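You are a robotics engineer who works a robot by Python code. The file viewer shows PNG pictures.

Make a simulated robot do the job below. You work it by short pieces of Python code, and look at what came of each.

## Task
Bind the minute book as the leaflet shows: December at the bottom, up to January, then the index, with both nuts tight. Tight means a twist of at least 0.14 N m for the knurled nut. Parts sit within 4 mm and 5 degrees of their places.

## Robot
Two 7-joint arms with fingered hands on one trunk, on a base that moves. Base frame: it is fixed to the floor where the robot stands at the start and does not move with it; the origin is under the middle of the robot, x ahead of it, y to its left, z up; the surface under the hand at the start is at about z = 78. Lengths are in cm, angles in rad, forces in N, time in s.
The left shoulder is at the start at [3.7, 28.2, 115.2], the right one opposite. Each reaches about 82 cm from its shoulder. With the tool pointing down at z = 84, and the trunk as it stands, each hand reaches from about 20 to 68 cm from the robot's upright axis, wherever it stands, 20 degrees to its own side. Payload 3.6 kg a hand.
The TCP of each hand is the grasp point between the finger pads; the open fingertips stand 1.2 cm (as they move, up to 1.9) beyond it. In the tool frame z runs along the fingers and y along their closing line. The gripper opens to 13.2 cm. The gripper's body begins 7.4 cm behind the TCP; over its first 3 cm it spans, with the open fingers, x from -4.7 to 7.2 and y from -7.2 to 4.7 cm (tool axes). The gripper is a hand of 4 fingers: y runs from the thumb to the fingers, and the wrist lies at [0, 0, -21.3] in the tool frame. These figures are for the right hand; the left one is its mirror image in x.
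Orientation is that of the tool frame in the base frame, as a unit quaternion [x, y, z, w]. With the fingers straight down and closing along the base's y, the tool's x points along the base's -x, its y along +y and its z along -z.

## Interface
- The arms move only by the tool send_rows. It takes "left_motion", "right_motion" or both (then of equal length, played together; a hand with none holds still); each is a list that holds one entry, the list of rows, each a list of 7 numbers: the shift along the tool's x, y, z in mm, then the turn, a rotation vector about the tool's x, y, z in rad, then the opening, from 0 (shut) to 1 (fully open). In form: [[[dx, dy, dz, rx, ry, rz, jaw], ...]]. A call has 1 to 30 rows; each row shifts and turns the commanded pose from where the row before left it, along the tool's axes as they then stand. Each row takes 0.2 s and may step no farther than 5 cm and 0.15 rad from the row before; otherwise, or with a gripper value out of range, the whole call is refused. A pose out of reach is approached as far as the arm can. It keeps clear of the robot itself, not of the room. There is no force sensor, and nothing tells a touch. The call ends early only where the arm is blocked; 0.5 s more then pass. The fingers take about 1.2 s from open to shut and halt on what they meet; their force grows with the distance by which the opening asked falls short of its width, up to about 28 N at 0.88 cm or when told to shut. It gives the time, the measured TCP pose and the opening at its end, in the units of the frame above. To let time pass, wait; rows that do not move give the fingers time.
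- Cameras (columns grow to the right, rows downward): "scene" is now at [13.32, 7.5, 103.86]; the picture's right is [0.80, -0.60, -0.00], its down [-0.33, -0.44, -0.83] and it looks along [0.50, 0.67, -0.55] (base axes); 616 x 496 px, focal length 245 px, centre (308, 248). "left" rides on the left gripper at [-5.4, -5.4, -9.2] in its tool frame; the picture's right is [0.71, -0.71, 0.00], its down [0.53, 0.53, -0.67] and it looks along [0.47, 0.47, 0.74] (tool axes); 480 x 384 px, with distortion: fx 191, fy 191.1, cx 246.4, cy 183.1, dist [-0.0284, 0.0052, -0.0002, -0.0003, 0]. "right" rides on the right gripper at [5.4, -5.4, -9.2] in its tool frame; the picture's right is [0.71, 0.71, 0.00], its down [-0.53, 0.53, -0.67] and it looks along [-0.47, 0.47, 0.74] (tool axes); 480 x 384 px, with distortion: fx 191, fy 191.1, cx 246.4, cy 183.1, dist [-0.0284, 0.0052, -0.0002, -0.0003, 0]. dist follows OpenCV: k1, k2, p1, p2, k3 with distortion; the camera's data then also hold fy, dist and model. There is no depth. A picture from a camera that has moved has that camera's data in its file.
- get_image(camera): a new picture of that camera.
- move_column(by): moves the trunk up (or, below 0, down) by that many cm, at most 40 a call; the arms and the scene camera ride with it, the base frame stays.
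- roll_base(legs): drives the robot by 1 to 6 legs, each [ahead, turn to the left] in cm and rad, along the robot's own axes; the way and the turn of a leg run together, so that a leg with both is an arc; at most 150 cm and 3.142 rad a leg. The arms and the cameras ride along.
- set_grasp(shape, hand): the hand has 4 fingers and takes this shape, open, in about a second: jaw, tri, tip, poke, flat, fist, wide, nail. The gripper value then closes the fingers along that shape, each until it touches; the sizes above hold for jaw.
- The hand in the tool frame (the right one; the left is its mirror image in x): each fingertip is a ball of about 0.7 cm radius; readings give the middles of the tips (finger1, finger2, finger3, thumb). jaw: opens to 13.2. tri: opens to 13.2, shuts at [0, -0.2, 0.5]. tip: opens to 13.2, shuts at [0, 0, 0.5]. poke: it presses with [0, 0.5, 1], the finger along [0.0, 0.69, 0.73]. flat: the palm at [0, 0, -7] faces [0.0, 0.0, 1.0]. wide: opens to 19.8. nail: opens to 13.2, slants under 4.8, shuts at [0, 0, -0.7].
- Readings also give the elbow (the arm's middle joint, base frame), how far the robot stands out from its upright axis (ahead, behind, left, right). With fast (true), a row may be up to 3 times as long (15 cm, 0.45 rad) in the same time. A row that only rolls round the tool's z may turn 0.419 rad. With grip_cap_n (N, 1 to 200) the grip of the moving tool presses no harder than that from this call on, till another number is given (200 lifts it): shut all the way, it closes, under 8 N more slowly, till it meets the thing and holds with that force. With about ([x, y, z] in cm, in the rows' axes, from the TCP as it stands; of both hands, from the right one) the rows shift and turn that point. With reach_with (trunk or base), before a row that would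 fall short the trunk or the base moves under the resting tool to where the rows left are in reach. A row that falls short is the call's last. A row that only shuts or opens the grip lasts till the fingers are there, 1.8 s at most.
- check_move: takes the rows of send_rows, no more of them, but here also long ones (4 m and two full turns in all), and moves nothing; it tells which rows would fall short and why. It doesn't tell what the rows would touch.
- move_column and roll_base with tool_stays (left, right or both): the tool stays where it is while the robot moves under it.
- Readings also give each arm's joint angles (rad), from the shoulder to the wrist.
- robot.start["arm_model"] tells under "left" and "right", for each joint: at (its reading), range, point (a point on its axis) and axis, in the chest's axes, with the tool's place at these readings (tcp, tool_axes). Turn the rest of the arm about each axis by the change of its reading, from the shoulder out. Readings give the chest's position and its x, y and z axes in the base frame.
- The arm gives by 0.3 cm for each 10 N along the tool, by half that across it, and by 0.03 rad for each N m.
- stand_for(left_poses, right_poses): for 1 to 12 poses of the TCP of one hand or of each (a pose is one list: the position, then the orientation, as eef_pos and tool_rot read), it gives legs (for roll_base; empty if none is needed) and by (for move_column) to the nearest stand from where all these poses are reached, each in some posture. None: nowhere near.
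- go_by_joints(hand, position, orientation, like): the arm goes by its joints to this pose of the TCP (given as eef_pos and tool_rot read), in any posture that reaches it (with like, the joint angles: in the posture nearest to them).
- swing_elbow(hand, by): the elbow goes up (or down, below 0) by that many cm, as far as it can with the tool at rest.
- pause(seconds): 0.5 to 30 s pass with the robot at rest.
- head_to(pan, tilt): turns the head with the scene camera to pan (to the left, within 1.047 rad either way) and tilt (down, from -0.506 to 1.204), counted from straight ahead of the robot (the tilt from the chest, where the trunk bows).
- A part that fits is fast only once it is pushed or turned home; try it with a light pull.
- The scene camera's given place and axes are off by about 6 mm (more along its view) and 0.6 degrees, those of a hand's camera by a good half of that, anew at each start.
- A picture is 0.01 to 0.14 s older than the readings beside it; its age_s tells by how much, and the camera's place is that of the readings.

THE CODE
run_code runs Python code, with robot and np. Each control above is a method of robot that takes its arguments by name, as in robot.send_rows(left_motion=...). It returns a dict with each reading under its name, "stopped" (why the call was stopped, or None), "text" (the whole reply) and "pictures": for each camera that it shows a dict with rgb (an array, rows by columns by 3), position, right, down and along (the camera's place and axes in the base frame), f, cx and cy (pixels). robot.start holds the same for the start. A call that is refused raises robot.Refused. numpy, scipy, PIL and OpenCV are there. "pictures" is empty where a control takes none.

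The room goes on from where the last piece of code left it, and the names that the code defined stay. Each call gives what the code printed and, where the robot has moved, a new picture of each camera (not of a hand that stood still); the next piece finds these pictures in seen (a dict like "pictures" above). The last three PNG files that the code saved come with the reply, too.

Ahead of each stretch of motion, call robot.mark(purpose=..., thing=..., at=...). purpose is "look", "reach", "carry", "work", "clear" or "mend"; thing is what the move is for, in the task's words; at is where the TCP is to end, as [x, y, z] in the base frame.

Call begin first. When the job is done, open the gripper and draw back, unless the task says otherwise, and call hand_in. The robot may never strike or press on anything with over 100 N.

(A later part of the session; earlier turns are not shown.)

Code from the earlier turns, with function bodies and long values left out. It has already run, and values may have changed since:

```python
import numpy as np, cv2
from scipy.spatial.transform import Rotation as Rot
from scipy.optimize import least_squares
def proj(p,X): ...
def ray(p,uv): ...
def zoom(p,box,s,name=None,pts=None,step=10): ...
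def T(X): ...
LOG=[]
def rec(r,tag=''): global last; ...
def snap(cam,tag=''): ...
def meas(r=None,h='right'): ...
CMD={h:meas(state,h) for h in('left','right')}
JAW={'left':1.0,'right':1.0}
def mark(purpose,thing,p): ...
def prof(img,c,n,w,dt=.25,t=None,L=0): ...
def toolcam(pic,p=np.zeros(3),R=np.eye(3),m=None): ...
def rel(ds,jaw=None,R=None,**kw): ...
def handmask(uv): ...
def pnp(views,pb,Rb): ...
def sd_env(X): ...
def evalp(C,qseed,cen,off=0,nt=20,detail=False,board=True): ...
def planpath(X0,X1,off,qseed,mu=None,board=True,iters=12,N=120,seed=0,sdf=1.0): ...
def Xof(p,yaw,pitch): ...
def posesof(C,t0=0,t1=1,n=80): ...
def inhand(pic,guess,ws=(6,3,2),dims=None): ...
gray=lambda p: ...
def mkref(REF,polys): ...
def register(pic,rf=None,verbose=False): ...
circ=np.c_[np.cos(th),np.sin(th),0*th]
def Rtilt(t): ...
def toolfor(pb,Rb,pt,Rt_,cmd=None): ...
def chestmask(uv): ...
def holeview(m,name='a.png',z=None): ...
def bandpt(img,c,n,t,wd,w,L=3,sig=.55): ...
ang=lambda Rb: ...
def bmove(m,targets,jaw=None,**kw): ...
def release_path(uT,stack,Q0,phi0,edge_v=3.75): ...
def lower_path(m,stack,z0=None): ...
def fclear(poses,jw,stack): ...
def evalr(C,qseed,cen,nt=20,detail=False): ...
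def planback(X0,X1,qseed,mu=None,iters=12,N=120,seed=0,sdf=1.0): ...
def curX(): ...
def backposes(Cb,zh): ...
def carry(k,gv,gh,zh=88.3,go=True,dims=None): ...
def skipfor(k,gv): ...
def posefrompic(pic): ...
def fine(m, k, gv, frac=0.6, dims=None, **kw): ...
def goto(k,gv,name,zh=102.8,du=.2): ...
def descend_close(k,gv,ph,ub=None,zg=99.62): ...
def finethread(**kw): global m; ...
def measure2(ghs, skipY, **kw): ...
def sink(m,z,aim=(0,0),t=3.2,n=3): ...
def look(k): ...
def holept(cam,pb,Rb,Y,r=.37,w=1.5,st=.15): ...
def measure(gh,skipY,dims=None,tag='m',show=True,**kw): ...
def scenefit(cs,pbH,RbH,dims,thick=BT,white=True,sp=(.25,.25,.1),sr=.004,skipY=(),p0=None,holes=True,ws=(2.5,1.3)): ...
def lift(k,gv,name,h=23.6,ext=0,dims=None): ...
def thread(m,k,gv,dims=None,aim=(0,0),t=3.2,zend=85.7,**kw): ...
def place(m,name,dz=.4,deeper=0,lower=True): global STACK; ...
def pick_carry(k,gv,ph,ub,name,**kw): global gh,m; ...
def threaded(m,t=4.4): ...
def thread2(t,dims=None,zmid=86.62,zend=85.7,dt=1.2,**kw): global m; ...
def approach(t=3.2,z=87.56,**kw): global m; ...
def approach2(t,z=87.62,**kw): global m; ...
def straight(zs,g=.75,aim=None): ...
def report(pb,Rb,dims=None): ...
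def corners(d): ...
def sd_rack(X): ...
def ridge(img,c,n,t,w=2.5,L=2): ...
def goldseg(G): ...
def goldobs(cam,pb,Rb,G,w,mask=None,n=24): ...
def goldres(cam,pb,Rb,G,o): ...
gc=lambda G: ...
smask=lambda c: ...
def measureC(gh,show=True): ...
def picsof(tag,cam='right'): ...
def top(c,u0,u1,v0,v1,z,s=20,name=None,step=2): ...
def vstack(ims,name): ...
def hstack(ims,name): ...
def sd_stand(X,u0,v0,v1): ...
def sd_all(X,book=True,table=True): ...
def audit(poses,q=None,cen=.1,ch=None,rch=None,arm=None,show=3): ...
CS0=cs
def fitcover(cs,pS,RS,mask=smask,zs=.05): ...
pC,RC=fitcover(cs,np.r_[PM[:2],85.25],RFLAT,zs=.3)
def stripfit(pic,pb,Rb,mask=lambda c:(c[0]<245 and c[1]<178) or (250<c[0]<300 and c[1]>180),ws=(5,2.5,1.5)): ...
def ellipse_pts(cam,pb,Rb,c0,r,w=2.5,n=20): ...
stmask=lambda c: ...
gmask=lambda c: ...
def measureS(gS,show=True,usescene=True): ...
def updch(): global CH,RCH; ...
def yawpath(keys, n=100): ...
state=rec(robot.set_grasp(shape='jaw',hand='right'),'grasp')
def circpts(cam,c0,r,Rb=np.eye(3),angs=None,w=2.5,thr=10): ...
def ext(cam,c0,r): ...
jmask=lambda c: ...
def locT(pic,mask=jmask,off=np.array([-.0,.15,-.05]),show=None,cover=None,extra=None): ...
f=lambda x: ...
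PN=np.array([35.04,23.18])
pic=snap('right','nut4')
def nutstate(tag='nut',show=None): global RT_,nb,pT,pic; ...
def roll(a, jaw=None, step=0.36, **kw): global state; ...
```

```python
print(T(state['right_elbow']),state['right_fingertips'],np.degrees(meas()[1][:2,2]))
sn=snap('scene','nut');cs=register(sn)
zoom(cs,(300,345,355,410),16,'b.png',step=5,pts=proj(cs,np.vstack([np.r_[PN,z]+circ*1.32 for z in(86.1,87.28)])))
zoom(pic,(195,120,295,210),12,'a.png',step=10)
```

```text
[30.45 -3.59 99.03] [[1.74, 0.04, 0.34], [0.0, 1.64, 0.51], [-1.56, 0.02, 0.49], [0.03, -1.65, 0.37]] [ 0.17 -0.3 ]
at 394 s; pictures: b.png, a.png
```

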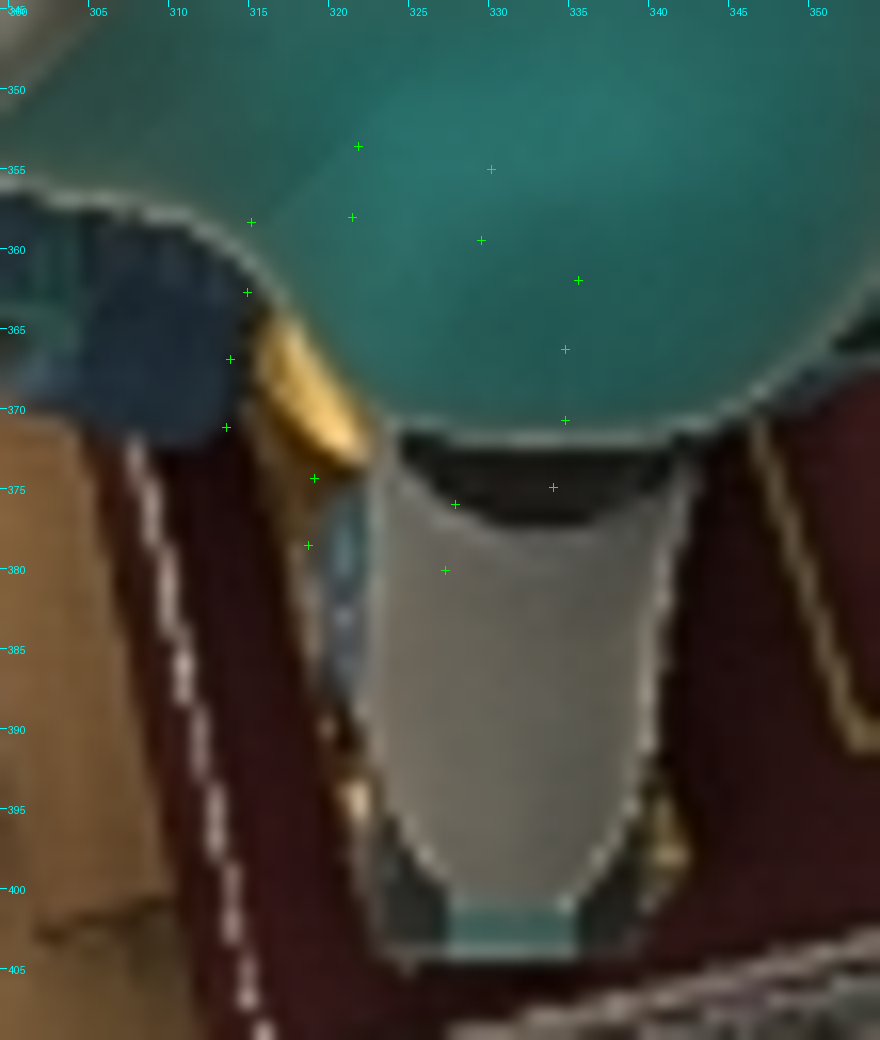

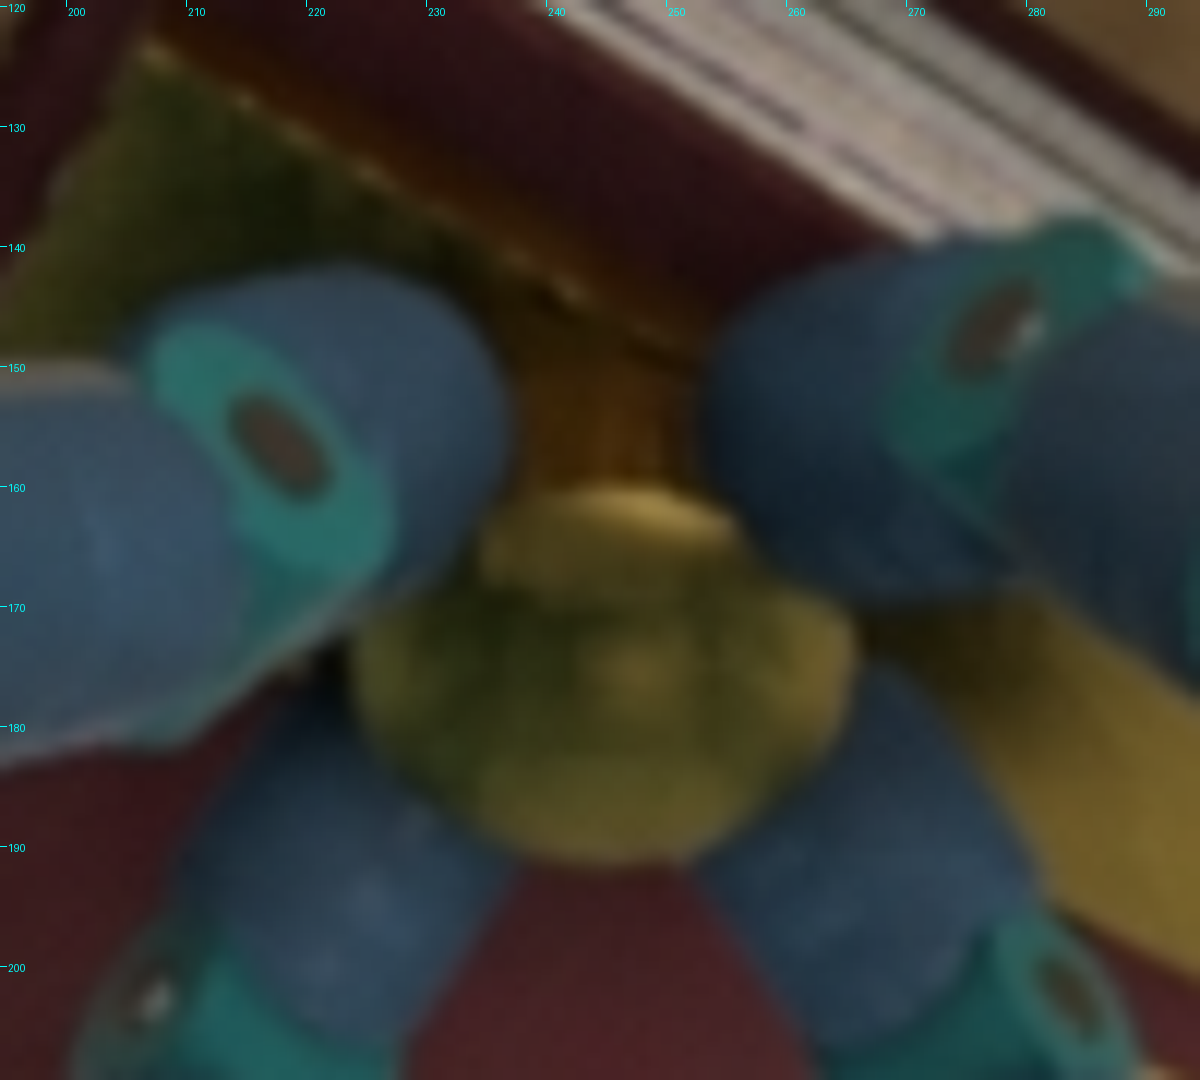

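```python
rel([[0,0,.2],[0,0,.6]],jaw=[3.9/13.2]*2)
roll(-5.0,step=.4);print(T(state['right_elbow']))
pic=snap('right','nut');pT,RT_=locT(pic,show='b.png');c=toolcam(pic,pT,RT_)
for z in(86.1,86.4):print(z,ext(c,np.r_[PN,z+1.18],1.32),ext(c,np.r_[PN,z],1.32)[2])
zoom(pic,(210,130,280,200),14,'a.png',step=5)
```

```text
t=395.1 n=2 at [35.07 23.19 88.11] dp [-0.18  0.35  0.13] drot(mrad) [-1.74 -0.99 -0.1 ] w 3.58 q [0.01, 0.419, -0.754, 2.323, 0.337, -2.011, 1.724] chest 128.83
t=398.5 n=14 at [35.07 23.17 88.16] dp [-0.19  0.33  0.18] drot [ 5.45 -4.72  4.32] w 3.98 q [1.257, 0.716, -2.002, 2.346, 0.808, -1.143, -2.133] None
[ 56.65   9.7  123.56]
 tool [35.08 23.23 88.01] vs read [ 0.01 -0.02 -0.08] vs cmd [-0.18  0.39  0.03] tilt [0.38 0.3 ] lines [22, 27, 0, 60] 0.07
86.1 [225.51 264.11 152.82 183.63] 143.45858374006025
86.4 [225.15 264.43 155.42 186.41] 145.7148766166143
at 398 s; pictures: scene, right, b.png, a.png
```

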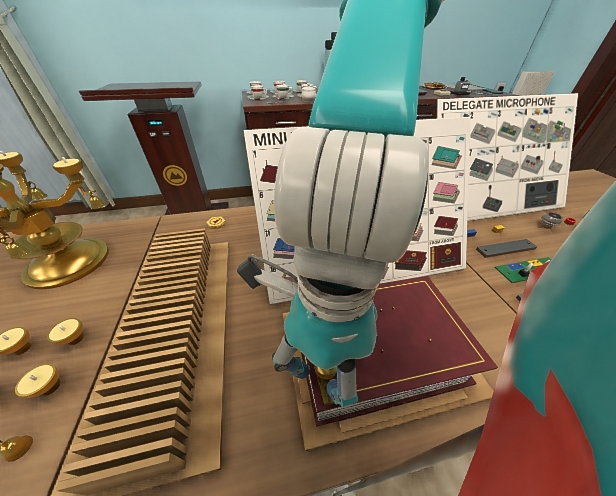

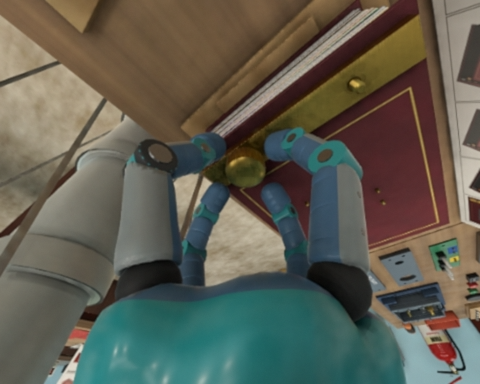

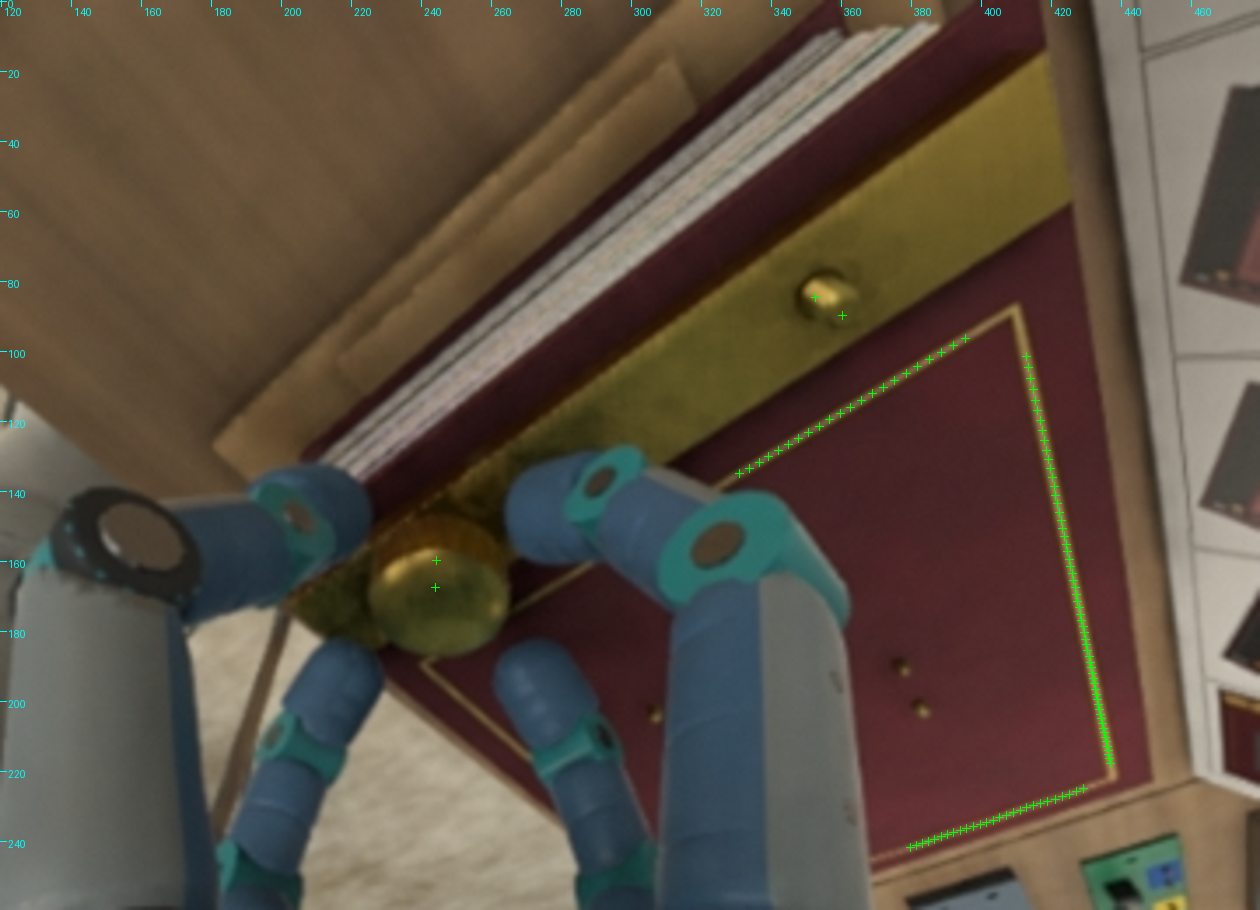

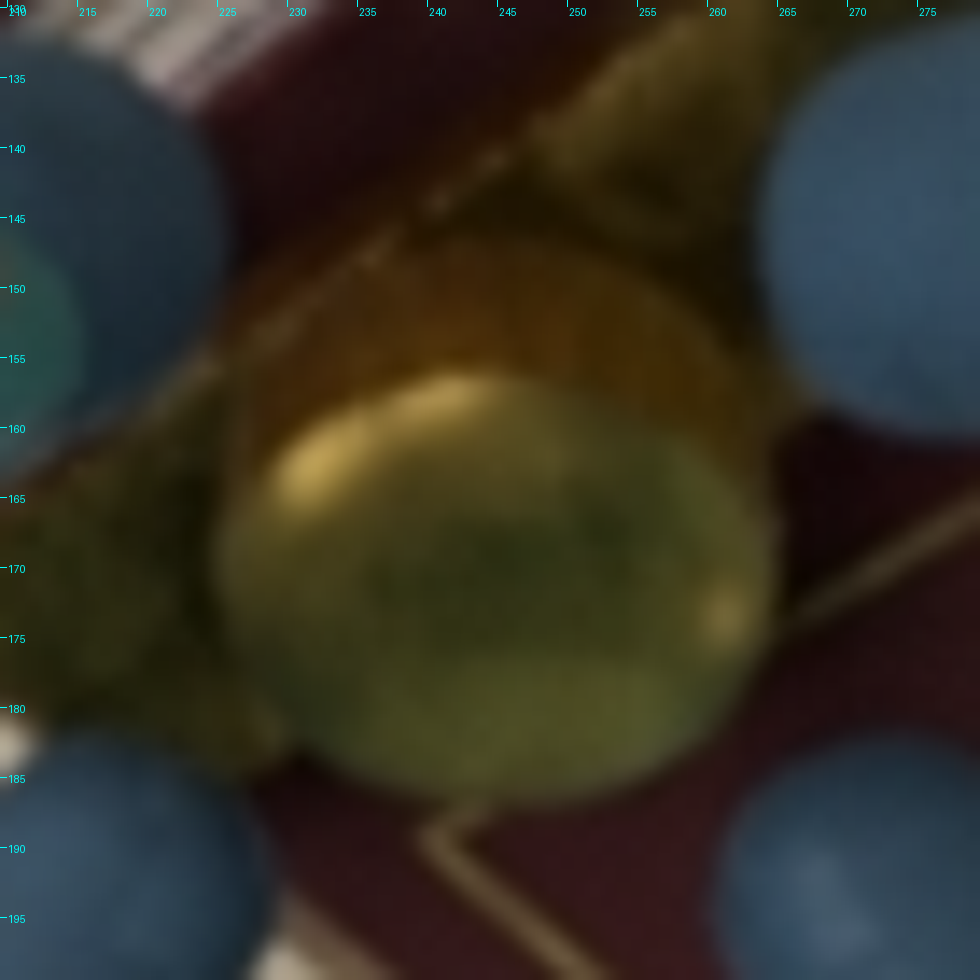

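```python
def nutfree(guess=86.3,show='a.png',pn=None):
    global pic,pT,RT_
    pn=PN if pn is None else pn
    pic=snap('right','nutf');pT,RT_=locT(pic);c=toolcam(pic,pT,RT_)
    for z in(86.1,86.4):print('  ',z,ext(c,np.r_[pn,z+1.18],1.32),ext(c,np.r_[pn,z],1.32)[2].round(2))
    zoom(pic,(210,130,280,200),14,show,step=5)
def stroke(a,down,push,up,back):
    rel([[0,0,-down],[0,0,-down]],jaw=[JAW['right'],0],quiet=True);print(' grip',state['right_width'],state['right_fingertips'])
    if push:rel([[0,0,-push]],quiet=True)
    roll(a);print(state['right_fingertips'],T(state['right_elbow']));pe=snap('right','nute')
    rel([[0,0,up*.4],[0,0,up]],jaw=[3.8/13.2]*2,quiet=True)
    if back:roll(-back,step=.4)
    return pe
pe=stroke(4.8,.22,.25,.42,4.8);nutfree();zoom(pe,(210,130,280,200),9,'b.png',step=5)
```

```text
grip 2.07 [[1.65, 0.02, 0.51], [0.04, 1.66, 0.43], [-1.73, -0.01, 0.5], [-0.01, -1.59, 0.48]]
t=403.6 n=14 at [35.03 23.02 87.51] dp [-0.23  0.18  0.  ] drot [-1.84  6.05 -1.96] w 2.04 q [0.08, 0.504, -0.831, 2.314, 0.426, -1.946, 1.648] None
[[1.59, -0.06, 0.5], [0.0, 1.63, 0.59], [-1.58, -0.04, 0.54], [0.04, -1.53, 0.51]] [ 35.97  -4.3  101.13]
t=407.5 n=13 at [35.08 23.24 87.9 ] dp [-0.18  0.4  -0.03] drot [-4.47 -3.47  4.32] w 3.77 q [1.279, 0.7, -2.026, 2.337, 0.813, -1.122, -2.114] None
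 tool [35.12 23.23 87.84] vs read [-0.05 -0.03 -0.16] vs cmd [-0.14  0.39 -0.09] tilt [ 0.38 -0.13] lines [22, 27, 0, 60] 0.07
   86.1 [224.91 263.86 154.61 185.33] 144.95
   86.4 [224.56 264.2  157.29 188.17] 147.28
at 408 s; pictures: scene, a.png, b.png
```

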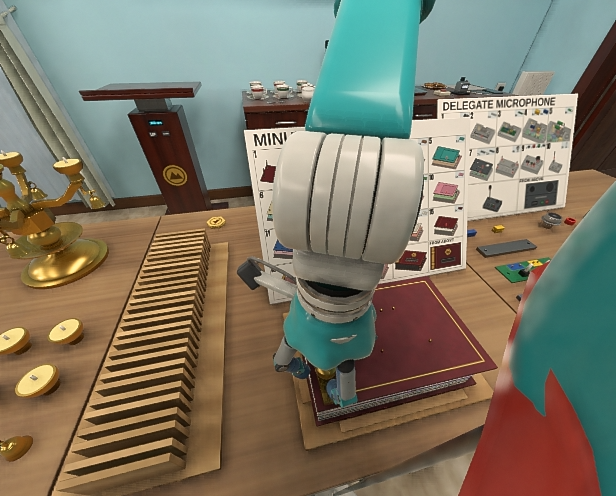

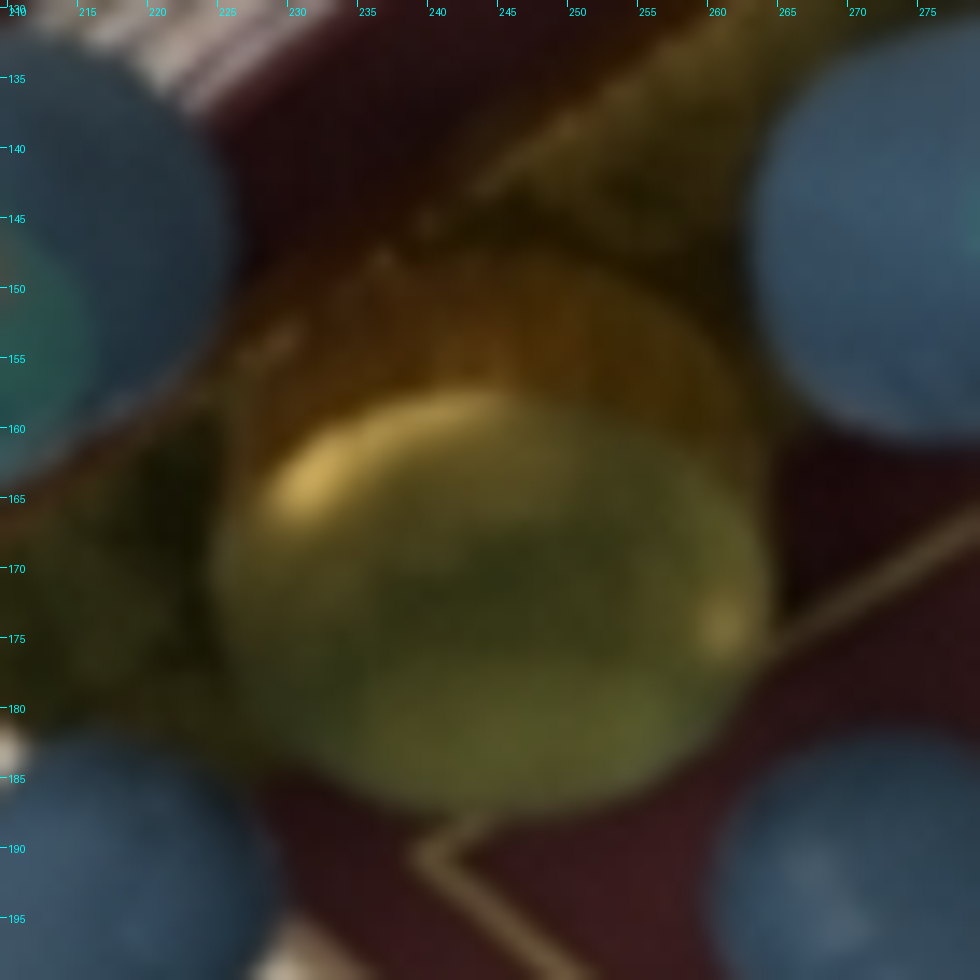

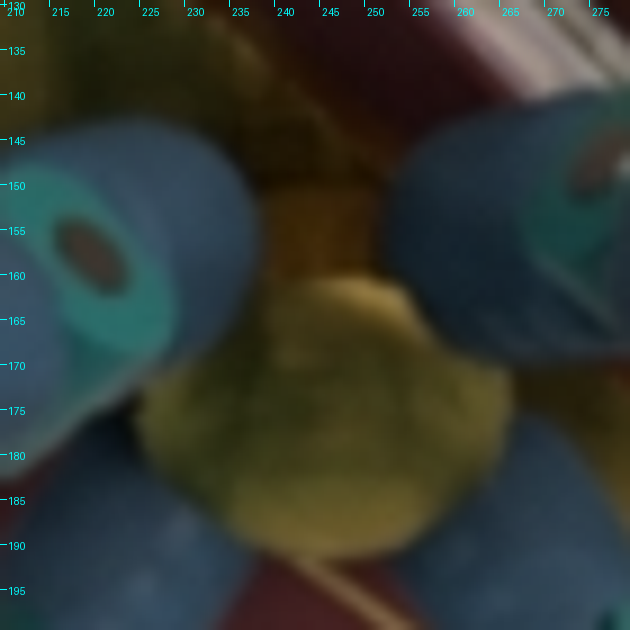

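```python
def nutz(pic,pT,RT_,pn,z0=86.3):
    c=toolcam(pic,pT,RT_);d=pn-c['position'][:2];a0=np.arctan2(d[1],d[0]);img=pic['rgb'].astype(float);z=z0
    for w in(3,2):
        O=[]
        for a in a0+np.radians(np.arange(-40,41,8)):
            dd=np.array([np.cos(a),np.sin(a),0]);X=np.r_[pn,z+1.18]+1.33*dd;q=proj(c,X);t=proj(c,X+.02*np.array([-dd[1],dd[0],0]))-q;t/=np.linalg.norm(t);nn=np.array([-t[1],t[0]]);nn*=np.sign(nn[1])
            s,g=prof(img,q,nn,w+1.5,t=t,L=1);y=g[:,1]-g[:,2];e=y[:-4]-y[4:];sm=s[2:-2];i=np.where(np.abs(sm)<=w)[0][e[np.abs(sm)<=w].argmax()]
            k=(np.abs(sm-sm[i])<1.5)&(e>.4*e[i]);O.append((dd,q+nn*((sm[k]*e[k]).sum()/e[k].sum()),nn))
        D,Q,N=[np.array([o[i] for o in O]) for i in range(3)]
        z=least_squares(lambda x:((proj(c,np.r_[pn,x[0]+1.18]+1.33*D)-Q)*N).sum(1)/.2,[z],loss='cauchy').x[0]
    return z
ZS=[nutz(pic,pT,RT_,PN)];print(ZS)
def nutfree(show='a.png',pn=None):
    global pic,pT,RT_
    pn=PN if pn is None else pn
    pic=snap('right','nutf');pT,RT_=locT(pic);ZS.append(nutz(pic,pT,RT_,pn,ZS[-1]-.05));print(' NUT z',np.round(ZS,3))
    zoom(pic,(210,130,280,200),10,show,step=5)
def stroke(a,down,up,back,cap=None):
    rel([[0,0,-down],[0,0,-down]],jaw=[JAW['right'],0],quiet=True,**({'grip_cap_n':cap} if cap else {}));print(' grip',state['right_width'])
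    roll(a);print(state['right_fingertips'],T(state['right_elbow']));pe=snap('right','nute')
    rel([[0,0,up*.4],[0,0,up]],jaw=[3.7/13.2]*2,quiet=True)
    if back:roll(-back,step=.4)
    return pe
pe=stroke(4.9,.36,.3,4.9);nutfree()
pe=stroke(4.9,.36,.3,4.9);nutfree('b.png')
```

```text
[np.float64(86.34153811341979)]
 grip 1.92
t=413.8 n=15 at [34.9  23.05 87.3 ] dp [-0.36  0.21 -0.27] drot [ 1.53 -6.14 -6.38] w 1.92 q [0.122, 0.545, -0.881, 2.321, 0.454, -1.916, 1.817] None
[[1.62, 0.08, 0.4], [0.01, 1.57, 0.53], [-1.52, -0.03, 0.41], [-0.01, -1.48, 0.48]] [ 37.53  -4.9  101.49]
t=418.3 n=13 at [35.05 23.19 87.92] dp [-0.21  0.35  0.05] drot [ 3.97 -0.5   2.37] w 3.8 q [1.353, 0.667, -2.101, 2.34, 0.799, -1.054, -2.042] None
 tool [35.07 23.23 87.86] vs read [ 0.    0.02 -0.1 ] vs cmd [-0.19  0.39 -0.01] tilt [0.26 0.27] lines [22, 28, 0, 60] 0.07
 NUT z [86.34 86.28]
 grip 2.15
t=423.8 n=15 at [34.95 23.08 87.33] dp [-0.31  0.24 -0.18] drot [-1.23 -5.52 -6.38] w 2.14 q [0.166, 0.576, -0.923, 2.321, 0.492, -1.895, 1.873] None
[[1.68, 0.03, 0.47], [0.01, 1.71, 0.35], [-1.74, 0.01, 0.6], [-0.03, -1.54, 0.55]] [ 39.03  -4.82 102.21]
t=428.4 n=13 at [35.04 23.14 87.77] dp [-0.22  0.3  -0.04] drot [ 1.73 -2.23  6.28] w 3.64 q [1.342, 0.668, -2.089, 2.337, 0.805, -1.066, -2.056] None
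 tool [35.04 23.24 87.76] vs read [ 0.02  0.03 -0.1 ] vs cmd [-0.22  0.4  -0.05] tilt [0.3  0.06] lines [21, 28, 0, 60] 0.06
 NUT z [86.34 86.28 86.21]
at 428 s; pictures: scene, a.png, b.png
```

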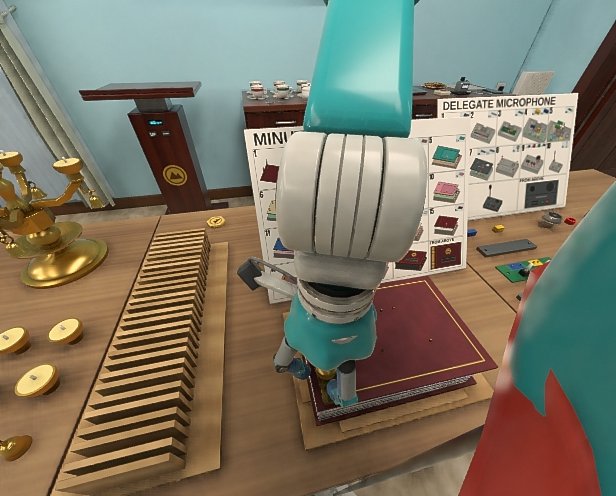

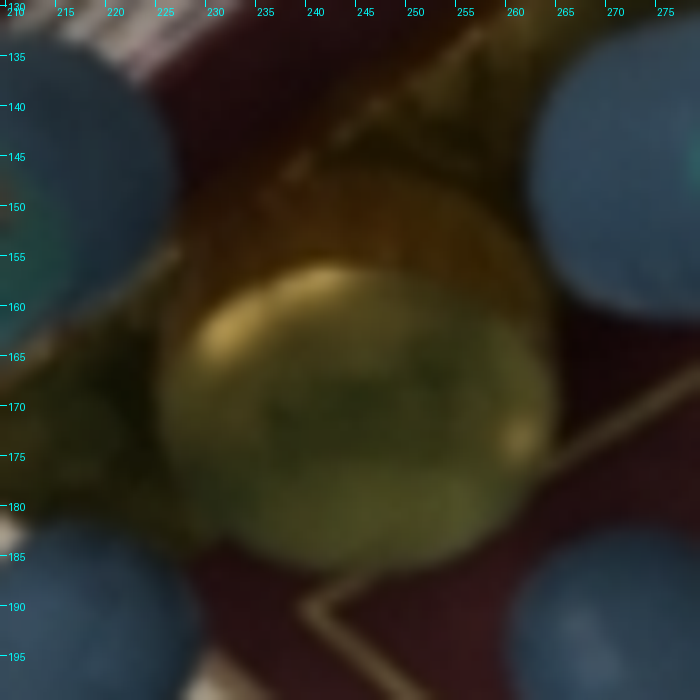

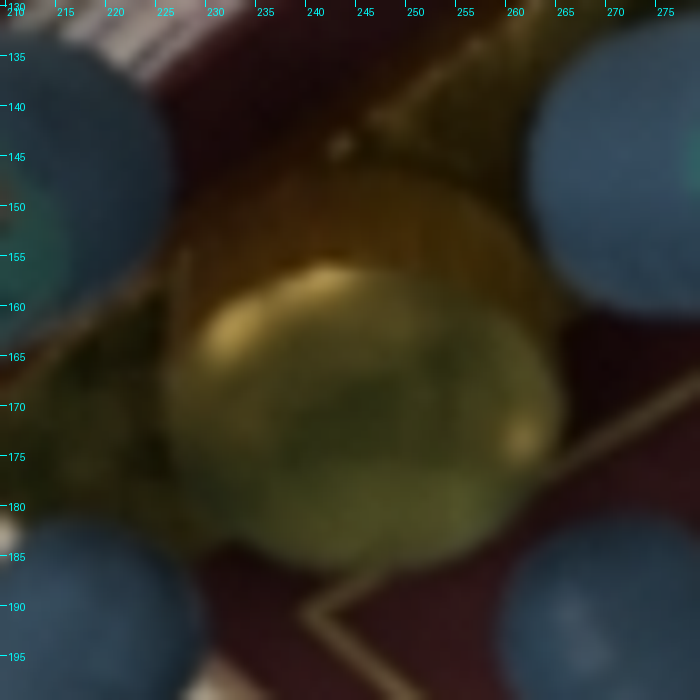

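```python
pe1=stroke(4.9,.32,.3,4.9);nutfree()
pe2=stroke(4.9,.3,.3,4.9);nutfree('b.png')
hstack([zoom(q,(200,130,290,205),7,step=10) for q in(pe1,pe2)],'c.png')
```

```text
grip 2.15
t=434.1 n=15 at [35.12 22.98 87.28] dp [-0.14  0.14 -0.21] drot [-0.61 -2.76 -4.81] w 2.06 q [0.159, 0.574, -0.913, 2.321, 0.487, -1.895, 1.859] None
[[1.64, 0.0, 0.52], [0.02, 1.75, 0.51], [-1.75, -0.03, 0.51], [-0.02, -1.61, 0.45]] [ 38.72  -4.66 102.1 ]
t=438.1 n=13 at [35.05 23.08 87.69] dp [-0.21  0.24 -0.1 ] drot [ 3.97 -0.5  10.61] w 3.56 q [1.33, 0.679, -2.086, 2.339, 0.796, -1.068, -2.066] None
 tool [35.05 23.12 87.71] vs read [ 0.02 -0.01 -0.06] vs cmd [-0.2   0.28 -0.08] tilt [0.19 0.26] lines [21, 28, 0, 60] 0.06
 NUT z [86.34 86.28 86.21 86.12]
 grip 2.03
t=443.0 n=15 at [35.14 23.12 87.5 ] dp [-0.12  0.28  0.01] drot [ 0.    0.   -3.57] w 2.05 q [0.154, 0.569, -0.904, 2.323, 0.487, -1.901, 1.848] None
[[1.74, 0.0, 0.49], [0.02, 1.76, 0.48], [-1.64, -0.02, 0.62], [-0.03, -1.67, 0.57]] [ 38.73  -5.01 101.91]
t=447.1 n=13 at [35.01 23.01 87.92] dp [-0.25  0.17  0.13] drot [ 4.22  1.49 10.61] w 3.64 q [1.34, 0.672, -2.094, 2.337, 0.796, -1.058, -2.061] None
 tool [35.06 23.17 87.75] vs read [ 0.01  0.08 -0.14] vs cmd [-0.2   0.33 -0.04] tilt [0.11 0.3 ] lines [21, 27, 0, 60] 0.08
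 NUT z [86.34 86.28 86.21 86.12 86.03]
at 447 s; pictures: scene, a.png, b.png, c.png
```

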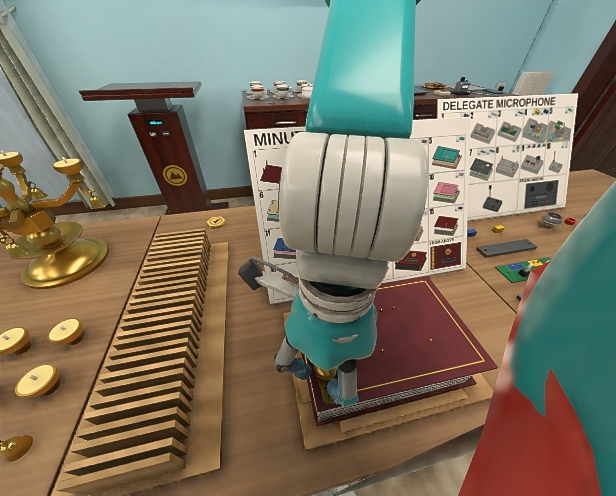

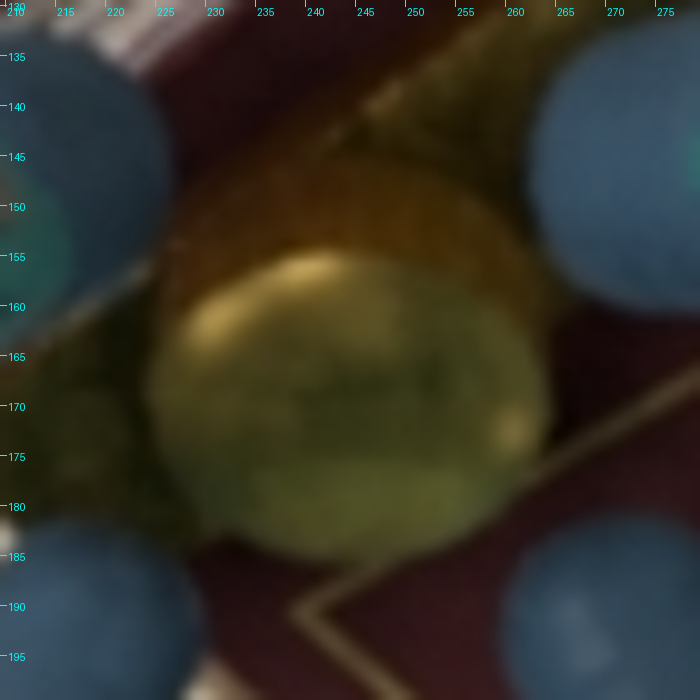

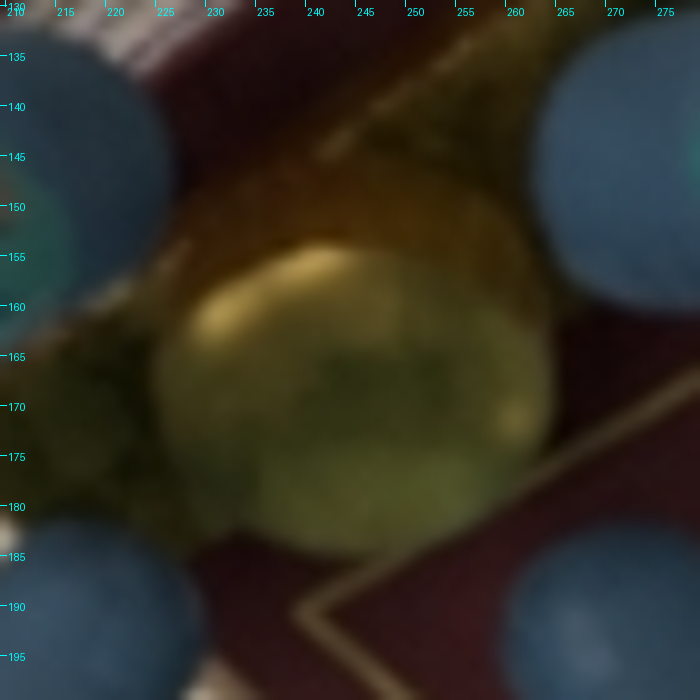

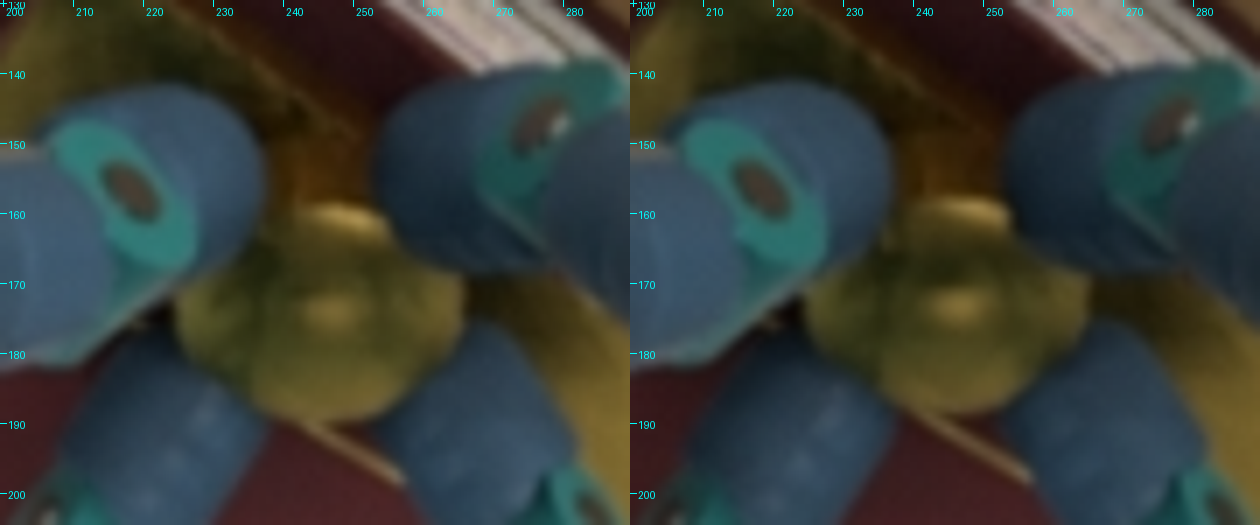

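```python
pe1=stroke(4.9,.36,.33,4.9);nutfree()
hstack([zoom(q,(200,130,290,205),7,step=10) for q in(pe2,pe1)],'c.png')
```

```text
grip 2.08
t=452.7 n=15 at [34.93 23.03 87.43] dp [-0.33  0.19  0.  ] drot [-1.23 -5.52 12.03] w 2.02 q [0.148, 0.564, -0.904, 2.32, 0.476, -1.904, 1.829] None
[[1.6, 0.01, 0.53], [0.01, 1.71, 0.43], [-1.6, 0.03, 0.44], [-0.02, -1.56, 0.43]] [ 38.21  -4.72 102.05]
t=456.9 n=13 at [35.2  23.2  87.77] dp [-0.05  0.36  0.01] drot [ 1.73 -2.23 12.57] w 3.72 q [1.354, 0.665, -2.103, 2.332, 0.805, -1.049, -2.058] None
 tool [35.22 23.28 87.75] vs read [ 0.02  0.05 -0.09] vs cmd [-0.03  0.44 -0.01] tilt [0.31 0.07] lines [20, 26, 0, 60] 0.07
 NUT z [86.34 86.28 86.21 86.12 86.03 85.94]
at 457 s; pictures: scene, a.png, c.png
```

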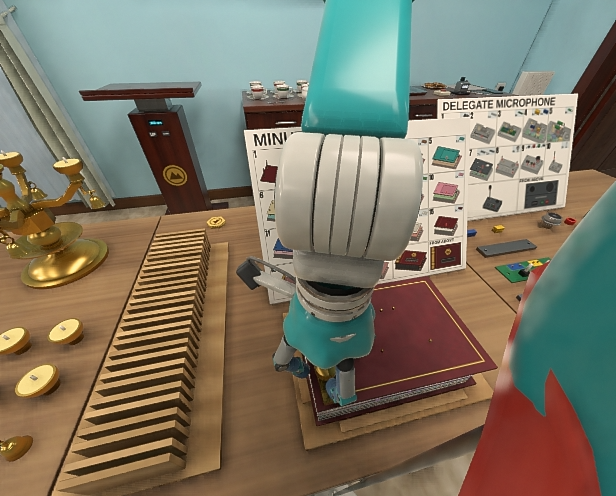

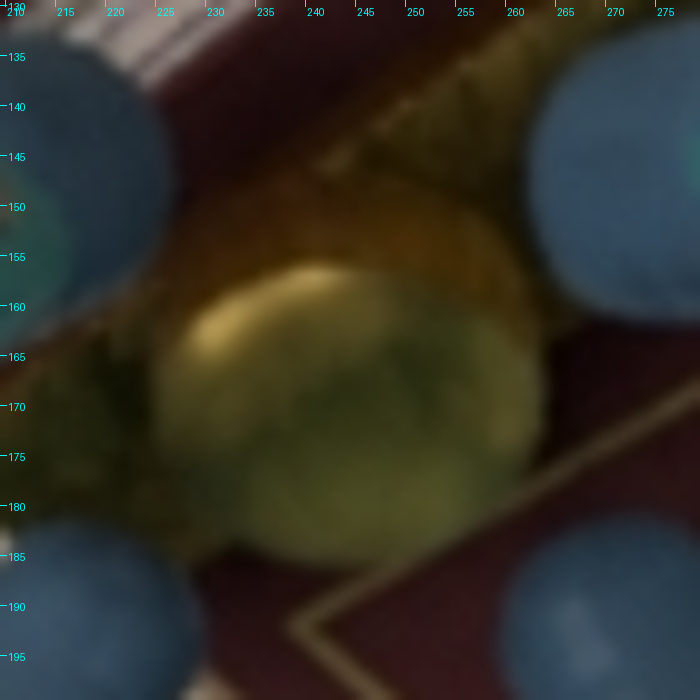

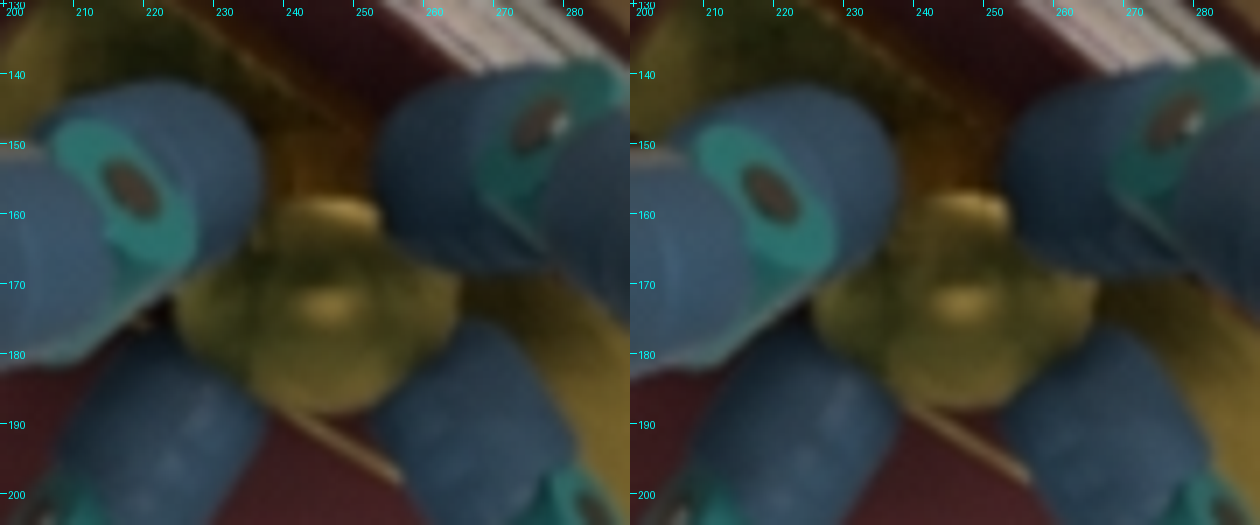

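```python
sn=snap('scene','nut');cs=register(sn,verbose=True)
fitcover(cs,pC.copy(),RC.copy(),mask=lambda c:c[0]>503 or (c[0]<390 and c[1]<372) or (c[0]<365),zs=.05);print(pC,ang(RC))
for t,r in LOG[-60:]:
    if t=='roll':print(r['t'],r['right_joint angles'][6],(1000*Rot.from_matrix(meas(r)[1]@CMD['right'][1].T).as_rotvec()).round(1))
zoom(cs,(270,260,520,460),4,'b.png',pts=proj(cs,[[29.2,26.9,78.6],[29.2,-.25,78.6],[31.15,25,79.55],[31.15,1.6,79.55]]))
zoom(CS0,(270,260,520,460),4,'a.png',pts=proj(CS0,[[29.2,26.9,78.6],[29.2,-.25,78.6],[31.15,25,79.55],[31.15,1.6,79.55]]))
```

```text
reg 15 [ 0.83  0.03 -0.01] [0.06 0.08 0.06] med 0.1607557755315128
[39.06 23.24 85.3 ] [ 0.09 -0.01 -0.71] 55 0.11
[39.06 23.21 85.32] [ 0.21 -0.17 -0.54]
391.6 -0.288 [   -0.3    -2.7 -2699.2]
394.2 1.639 [  -6.4    0.8 1274.6]
398.5 -2.133 [ 5.5 -4.7  4.3]
403.6 1.648 [   3.     6.3 1481.2]
407.5 -2.114 [-4.5 -3.5  4.3]
413.8 1.817 [  -3.    -6.2 1376.8]
418.3 -2.042 [ 4.  -0.5  2.4]
423.8 1.873 [  -4.8   -3.8 1376.8]
428.4 -2.056 [ 1.7 -2.2  6.3]
434.1 1.859 [  -2.4   -1.9 1378.4]
438.1 -2.066 [ 4.  -0.5 10.6]
443.0 1.848 [   0.     0.  1379.6]
447.1 -2.061 [ 4.2  1.5 10.6]
452.7 1.829 [  -4.8   -3.8 1395.2]
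456.9 -2.058 [ 1.7 -2.2 12.6]
at 457 s; pictures: b.png, a.png
```

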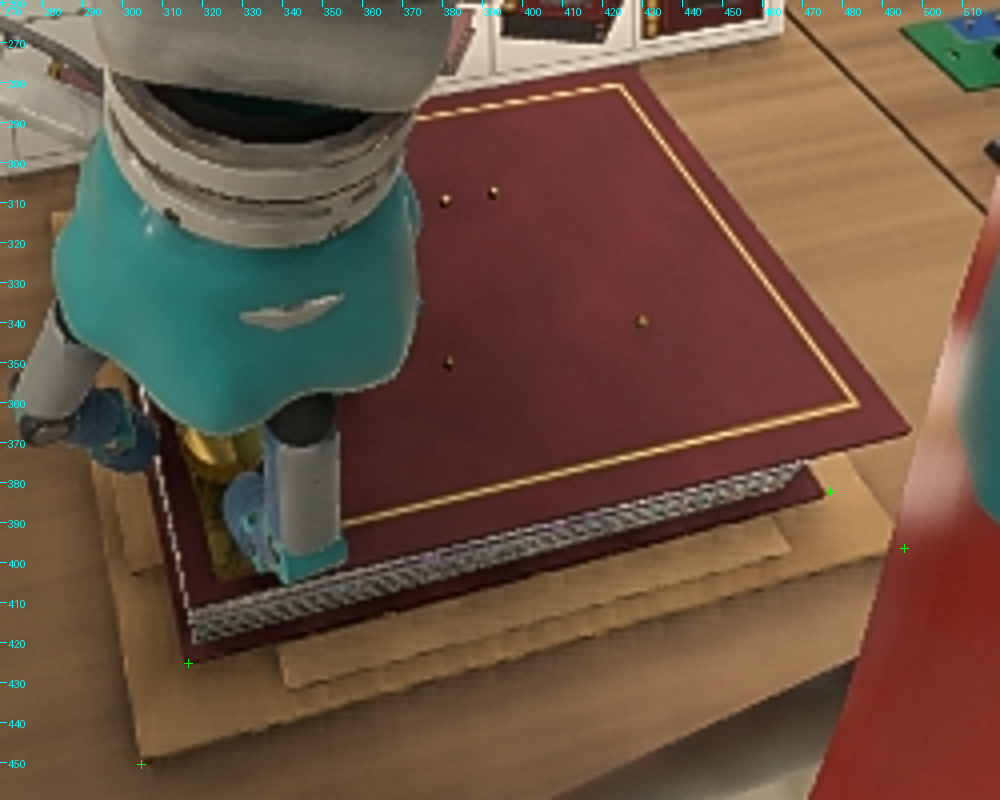

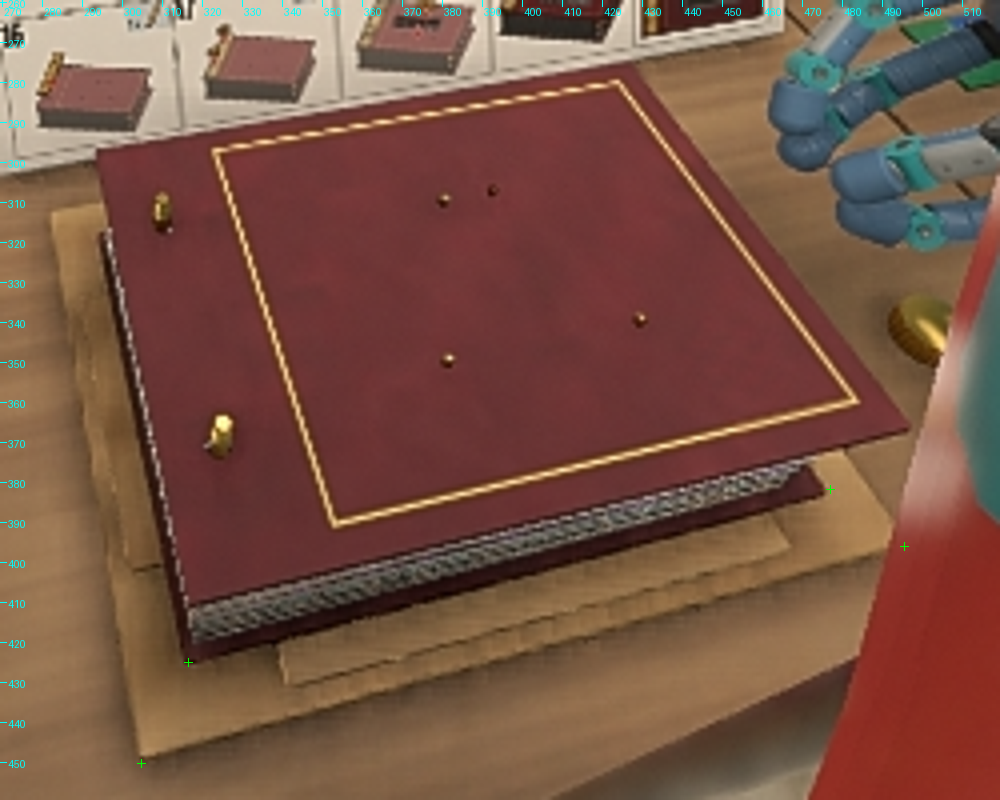

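```python
def relrot(picA,picB,mask=None):
    # small rigid motion of the hand between two pictures, from far and near texture -> yaw about tool z (mrad)
    g1,g2=gray(picA),gray(picB);mk=np.zeros(g1.shape,np.uint8);mk[8:125,8:-8]=255;mk[125:300,8:85]=255;mk[125:300,395:-8]=255
    g2=np.clip(g2*(np.median(g1[mk>0])/np.median(g2[mk>0])),0,255).astype(np.uint8)
    F=cv2.goodFeaturesToTrack(g1,300,.02,6,mask=mk)[:,0];f,st,er=cv2.calcOpticalFlowPyrLK(g1,g2,F,None,winSize=(13,13),maxLevel=2);ok=(st[:,0]==1)&(er[:,0]<10)
    p,R=meas();c=toolcam(picA,p,R);d=ray(c,F[ok]);d/=np.linalg.norm(d,axis=1)[:,None]
    s=np.full(len(d),150.)
    for t in np.arange(150,3,-.5):
        X=c['position']+d*t;s[(sd_all(X)<0)|(X[:,2]<0)]=t
    X=c['position']+d*s[:,None]
    o=least_squares(lambda x:np.r_[((proj(toolcam(picB,p+x[:3],Rot.from_rotvec(x[3:]).as_matrix()@R),X)-f[ok])/.15).ravel(),x[:3]/.2],np.zeros(6),loss='soft_l1')
    return o.x[:3].round(3),(o.x[3:]*1000).round(1),int(ok.sum()),np.median(np.abs(o.fun)).round(2)
rel([[-.08,0,-.36],[-.08,0,-.36]],jaw=[JAW['right'],0]);roll(1.5,step=.25);pa=snap('right','nute');print(state['right_fingertips'])
rel([[0,0,0]],jaw=[3.7/13.2]);pb_=snap('right','nute')
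print(relrot(pa,pb_))
hstack([zoom(q,(200,130,290,205),7,step=10) for q in(pa,pb_)],'c.png')
```

```text
t=458.6 n=2 at [35.09 23.18 87.52] dp [-0.09  0.34  0.12] drot(mrad) [0.   0.   4.32] w 2.13 q [1.34, 0.658, -2.105, 2.321, 0.794, -1.051, -2.051] chest 128.89
t=460.5 n=7 at [35.06 23.18 87.93] dp [-0.12  0.34  0.53] drot [ 2.56 -3.07  8.93] w 2.04 q [0.997, 0.789, -1.747, 2.344, 0.798, -1.337, -0.836] None
[[1.63, 0.06, 0.29], [-0.04, 1.4, 0.4], [-1.37, 0.01, 0.38], [0.0, -1.28, 0.35]]
t=461.9 n=1 at [35.08 23.22 87.43] dp [-0.09  0.38  0.03] drot(mrad) [ 1.03 -4.35  8.93] w 3.87 q [0.991, 0.784, -1.751, 2.332, 0.792, -1.332, -0.84] chest 128.81
(array([ 0.01,  0.01, -0.31]), array([-2.3, -0. , -0.5]), 108, np.float64(2.0))
at 462 s; pictures: scene, right, c.png
```

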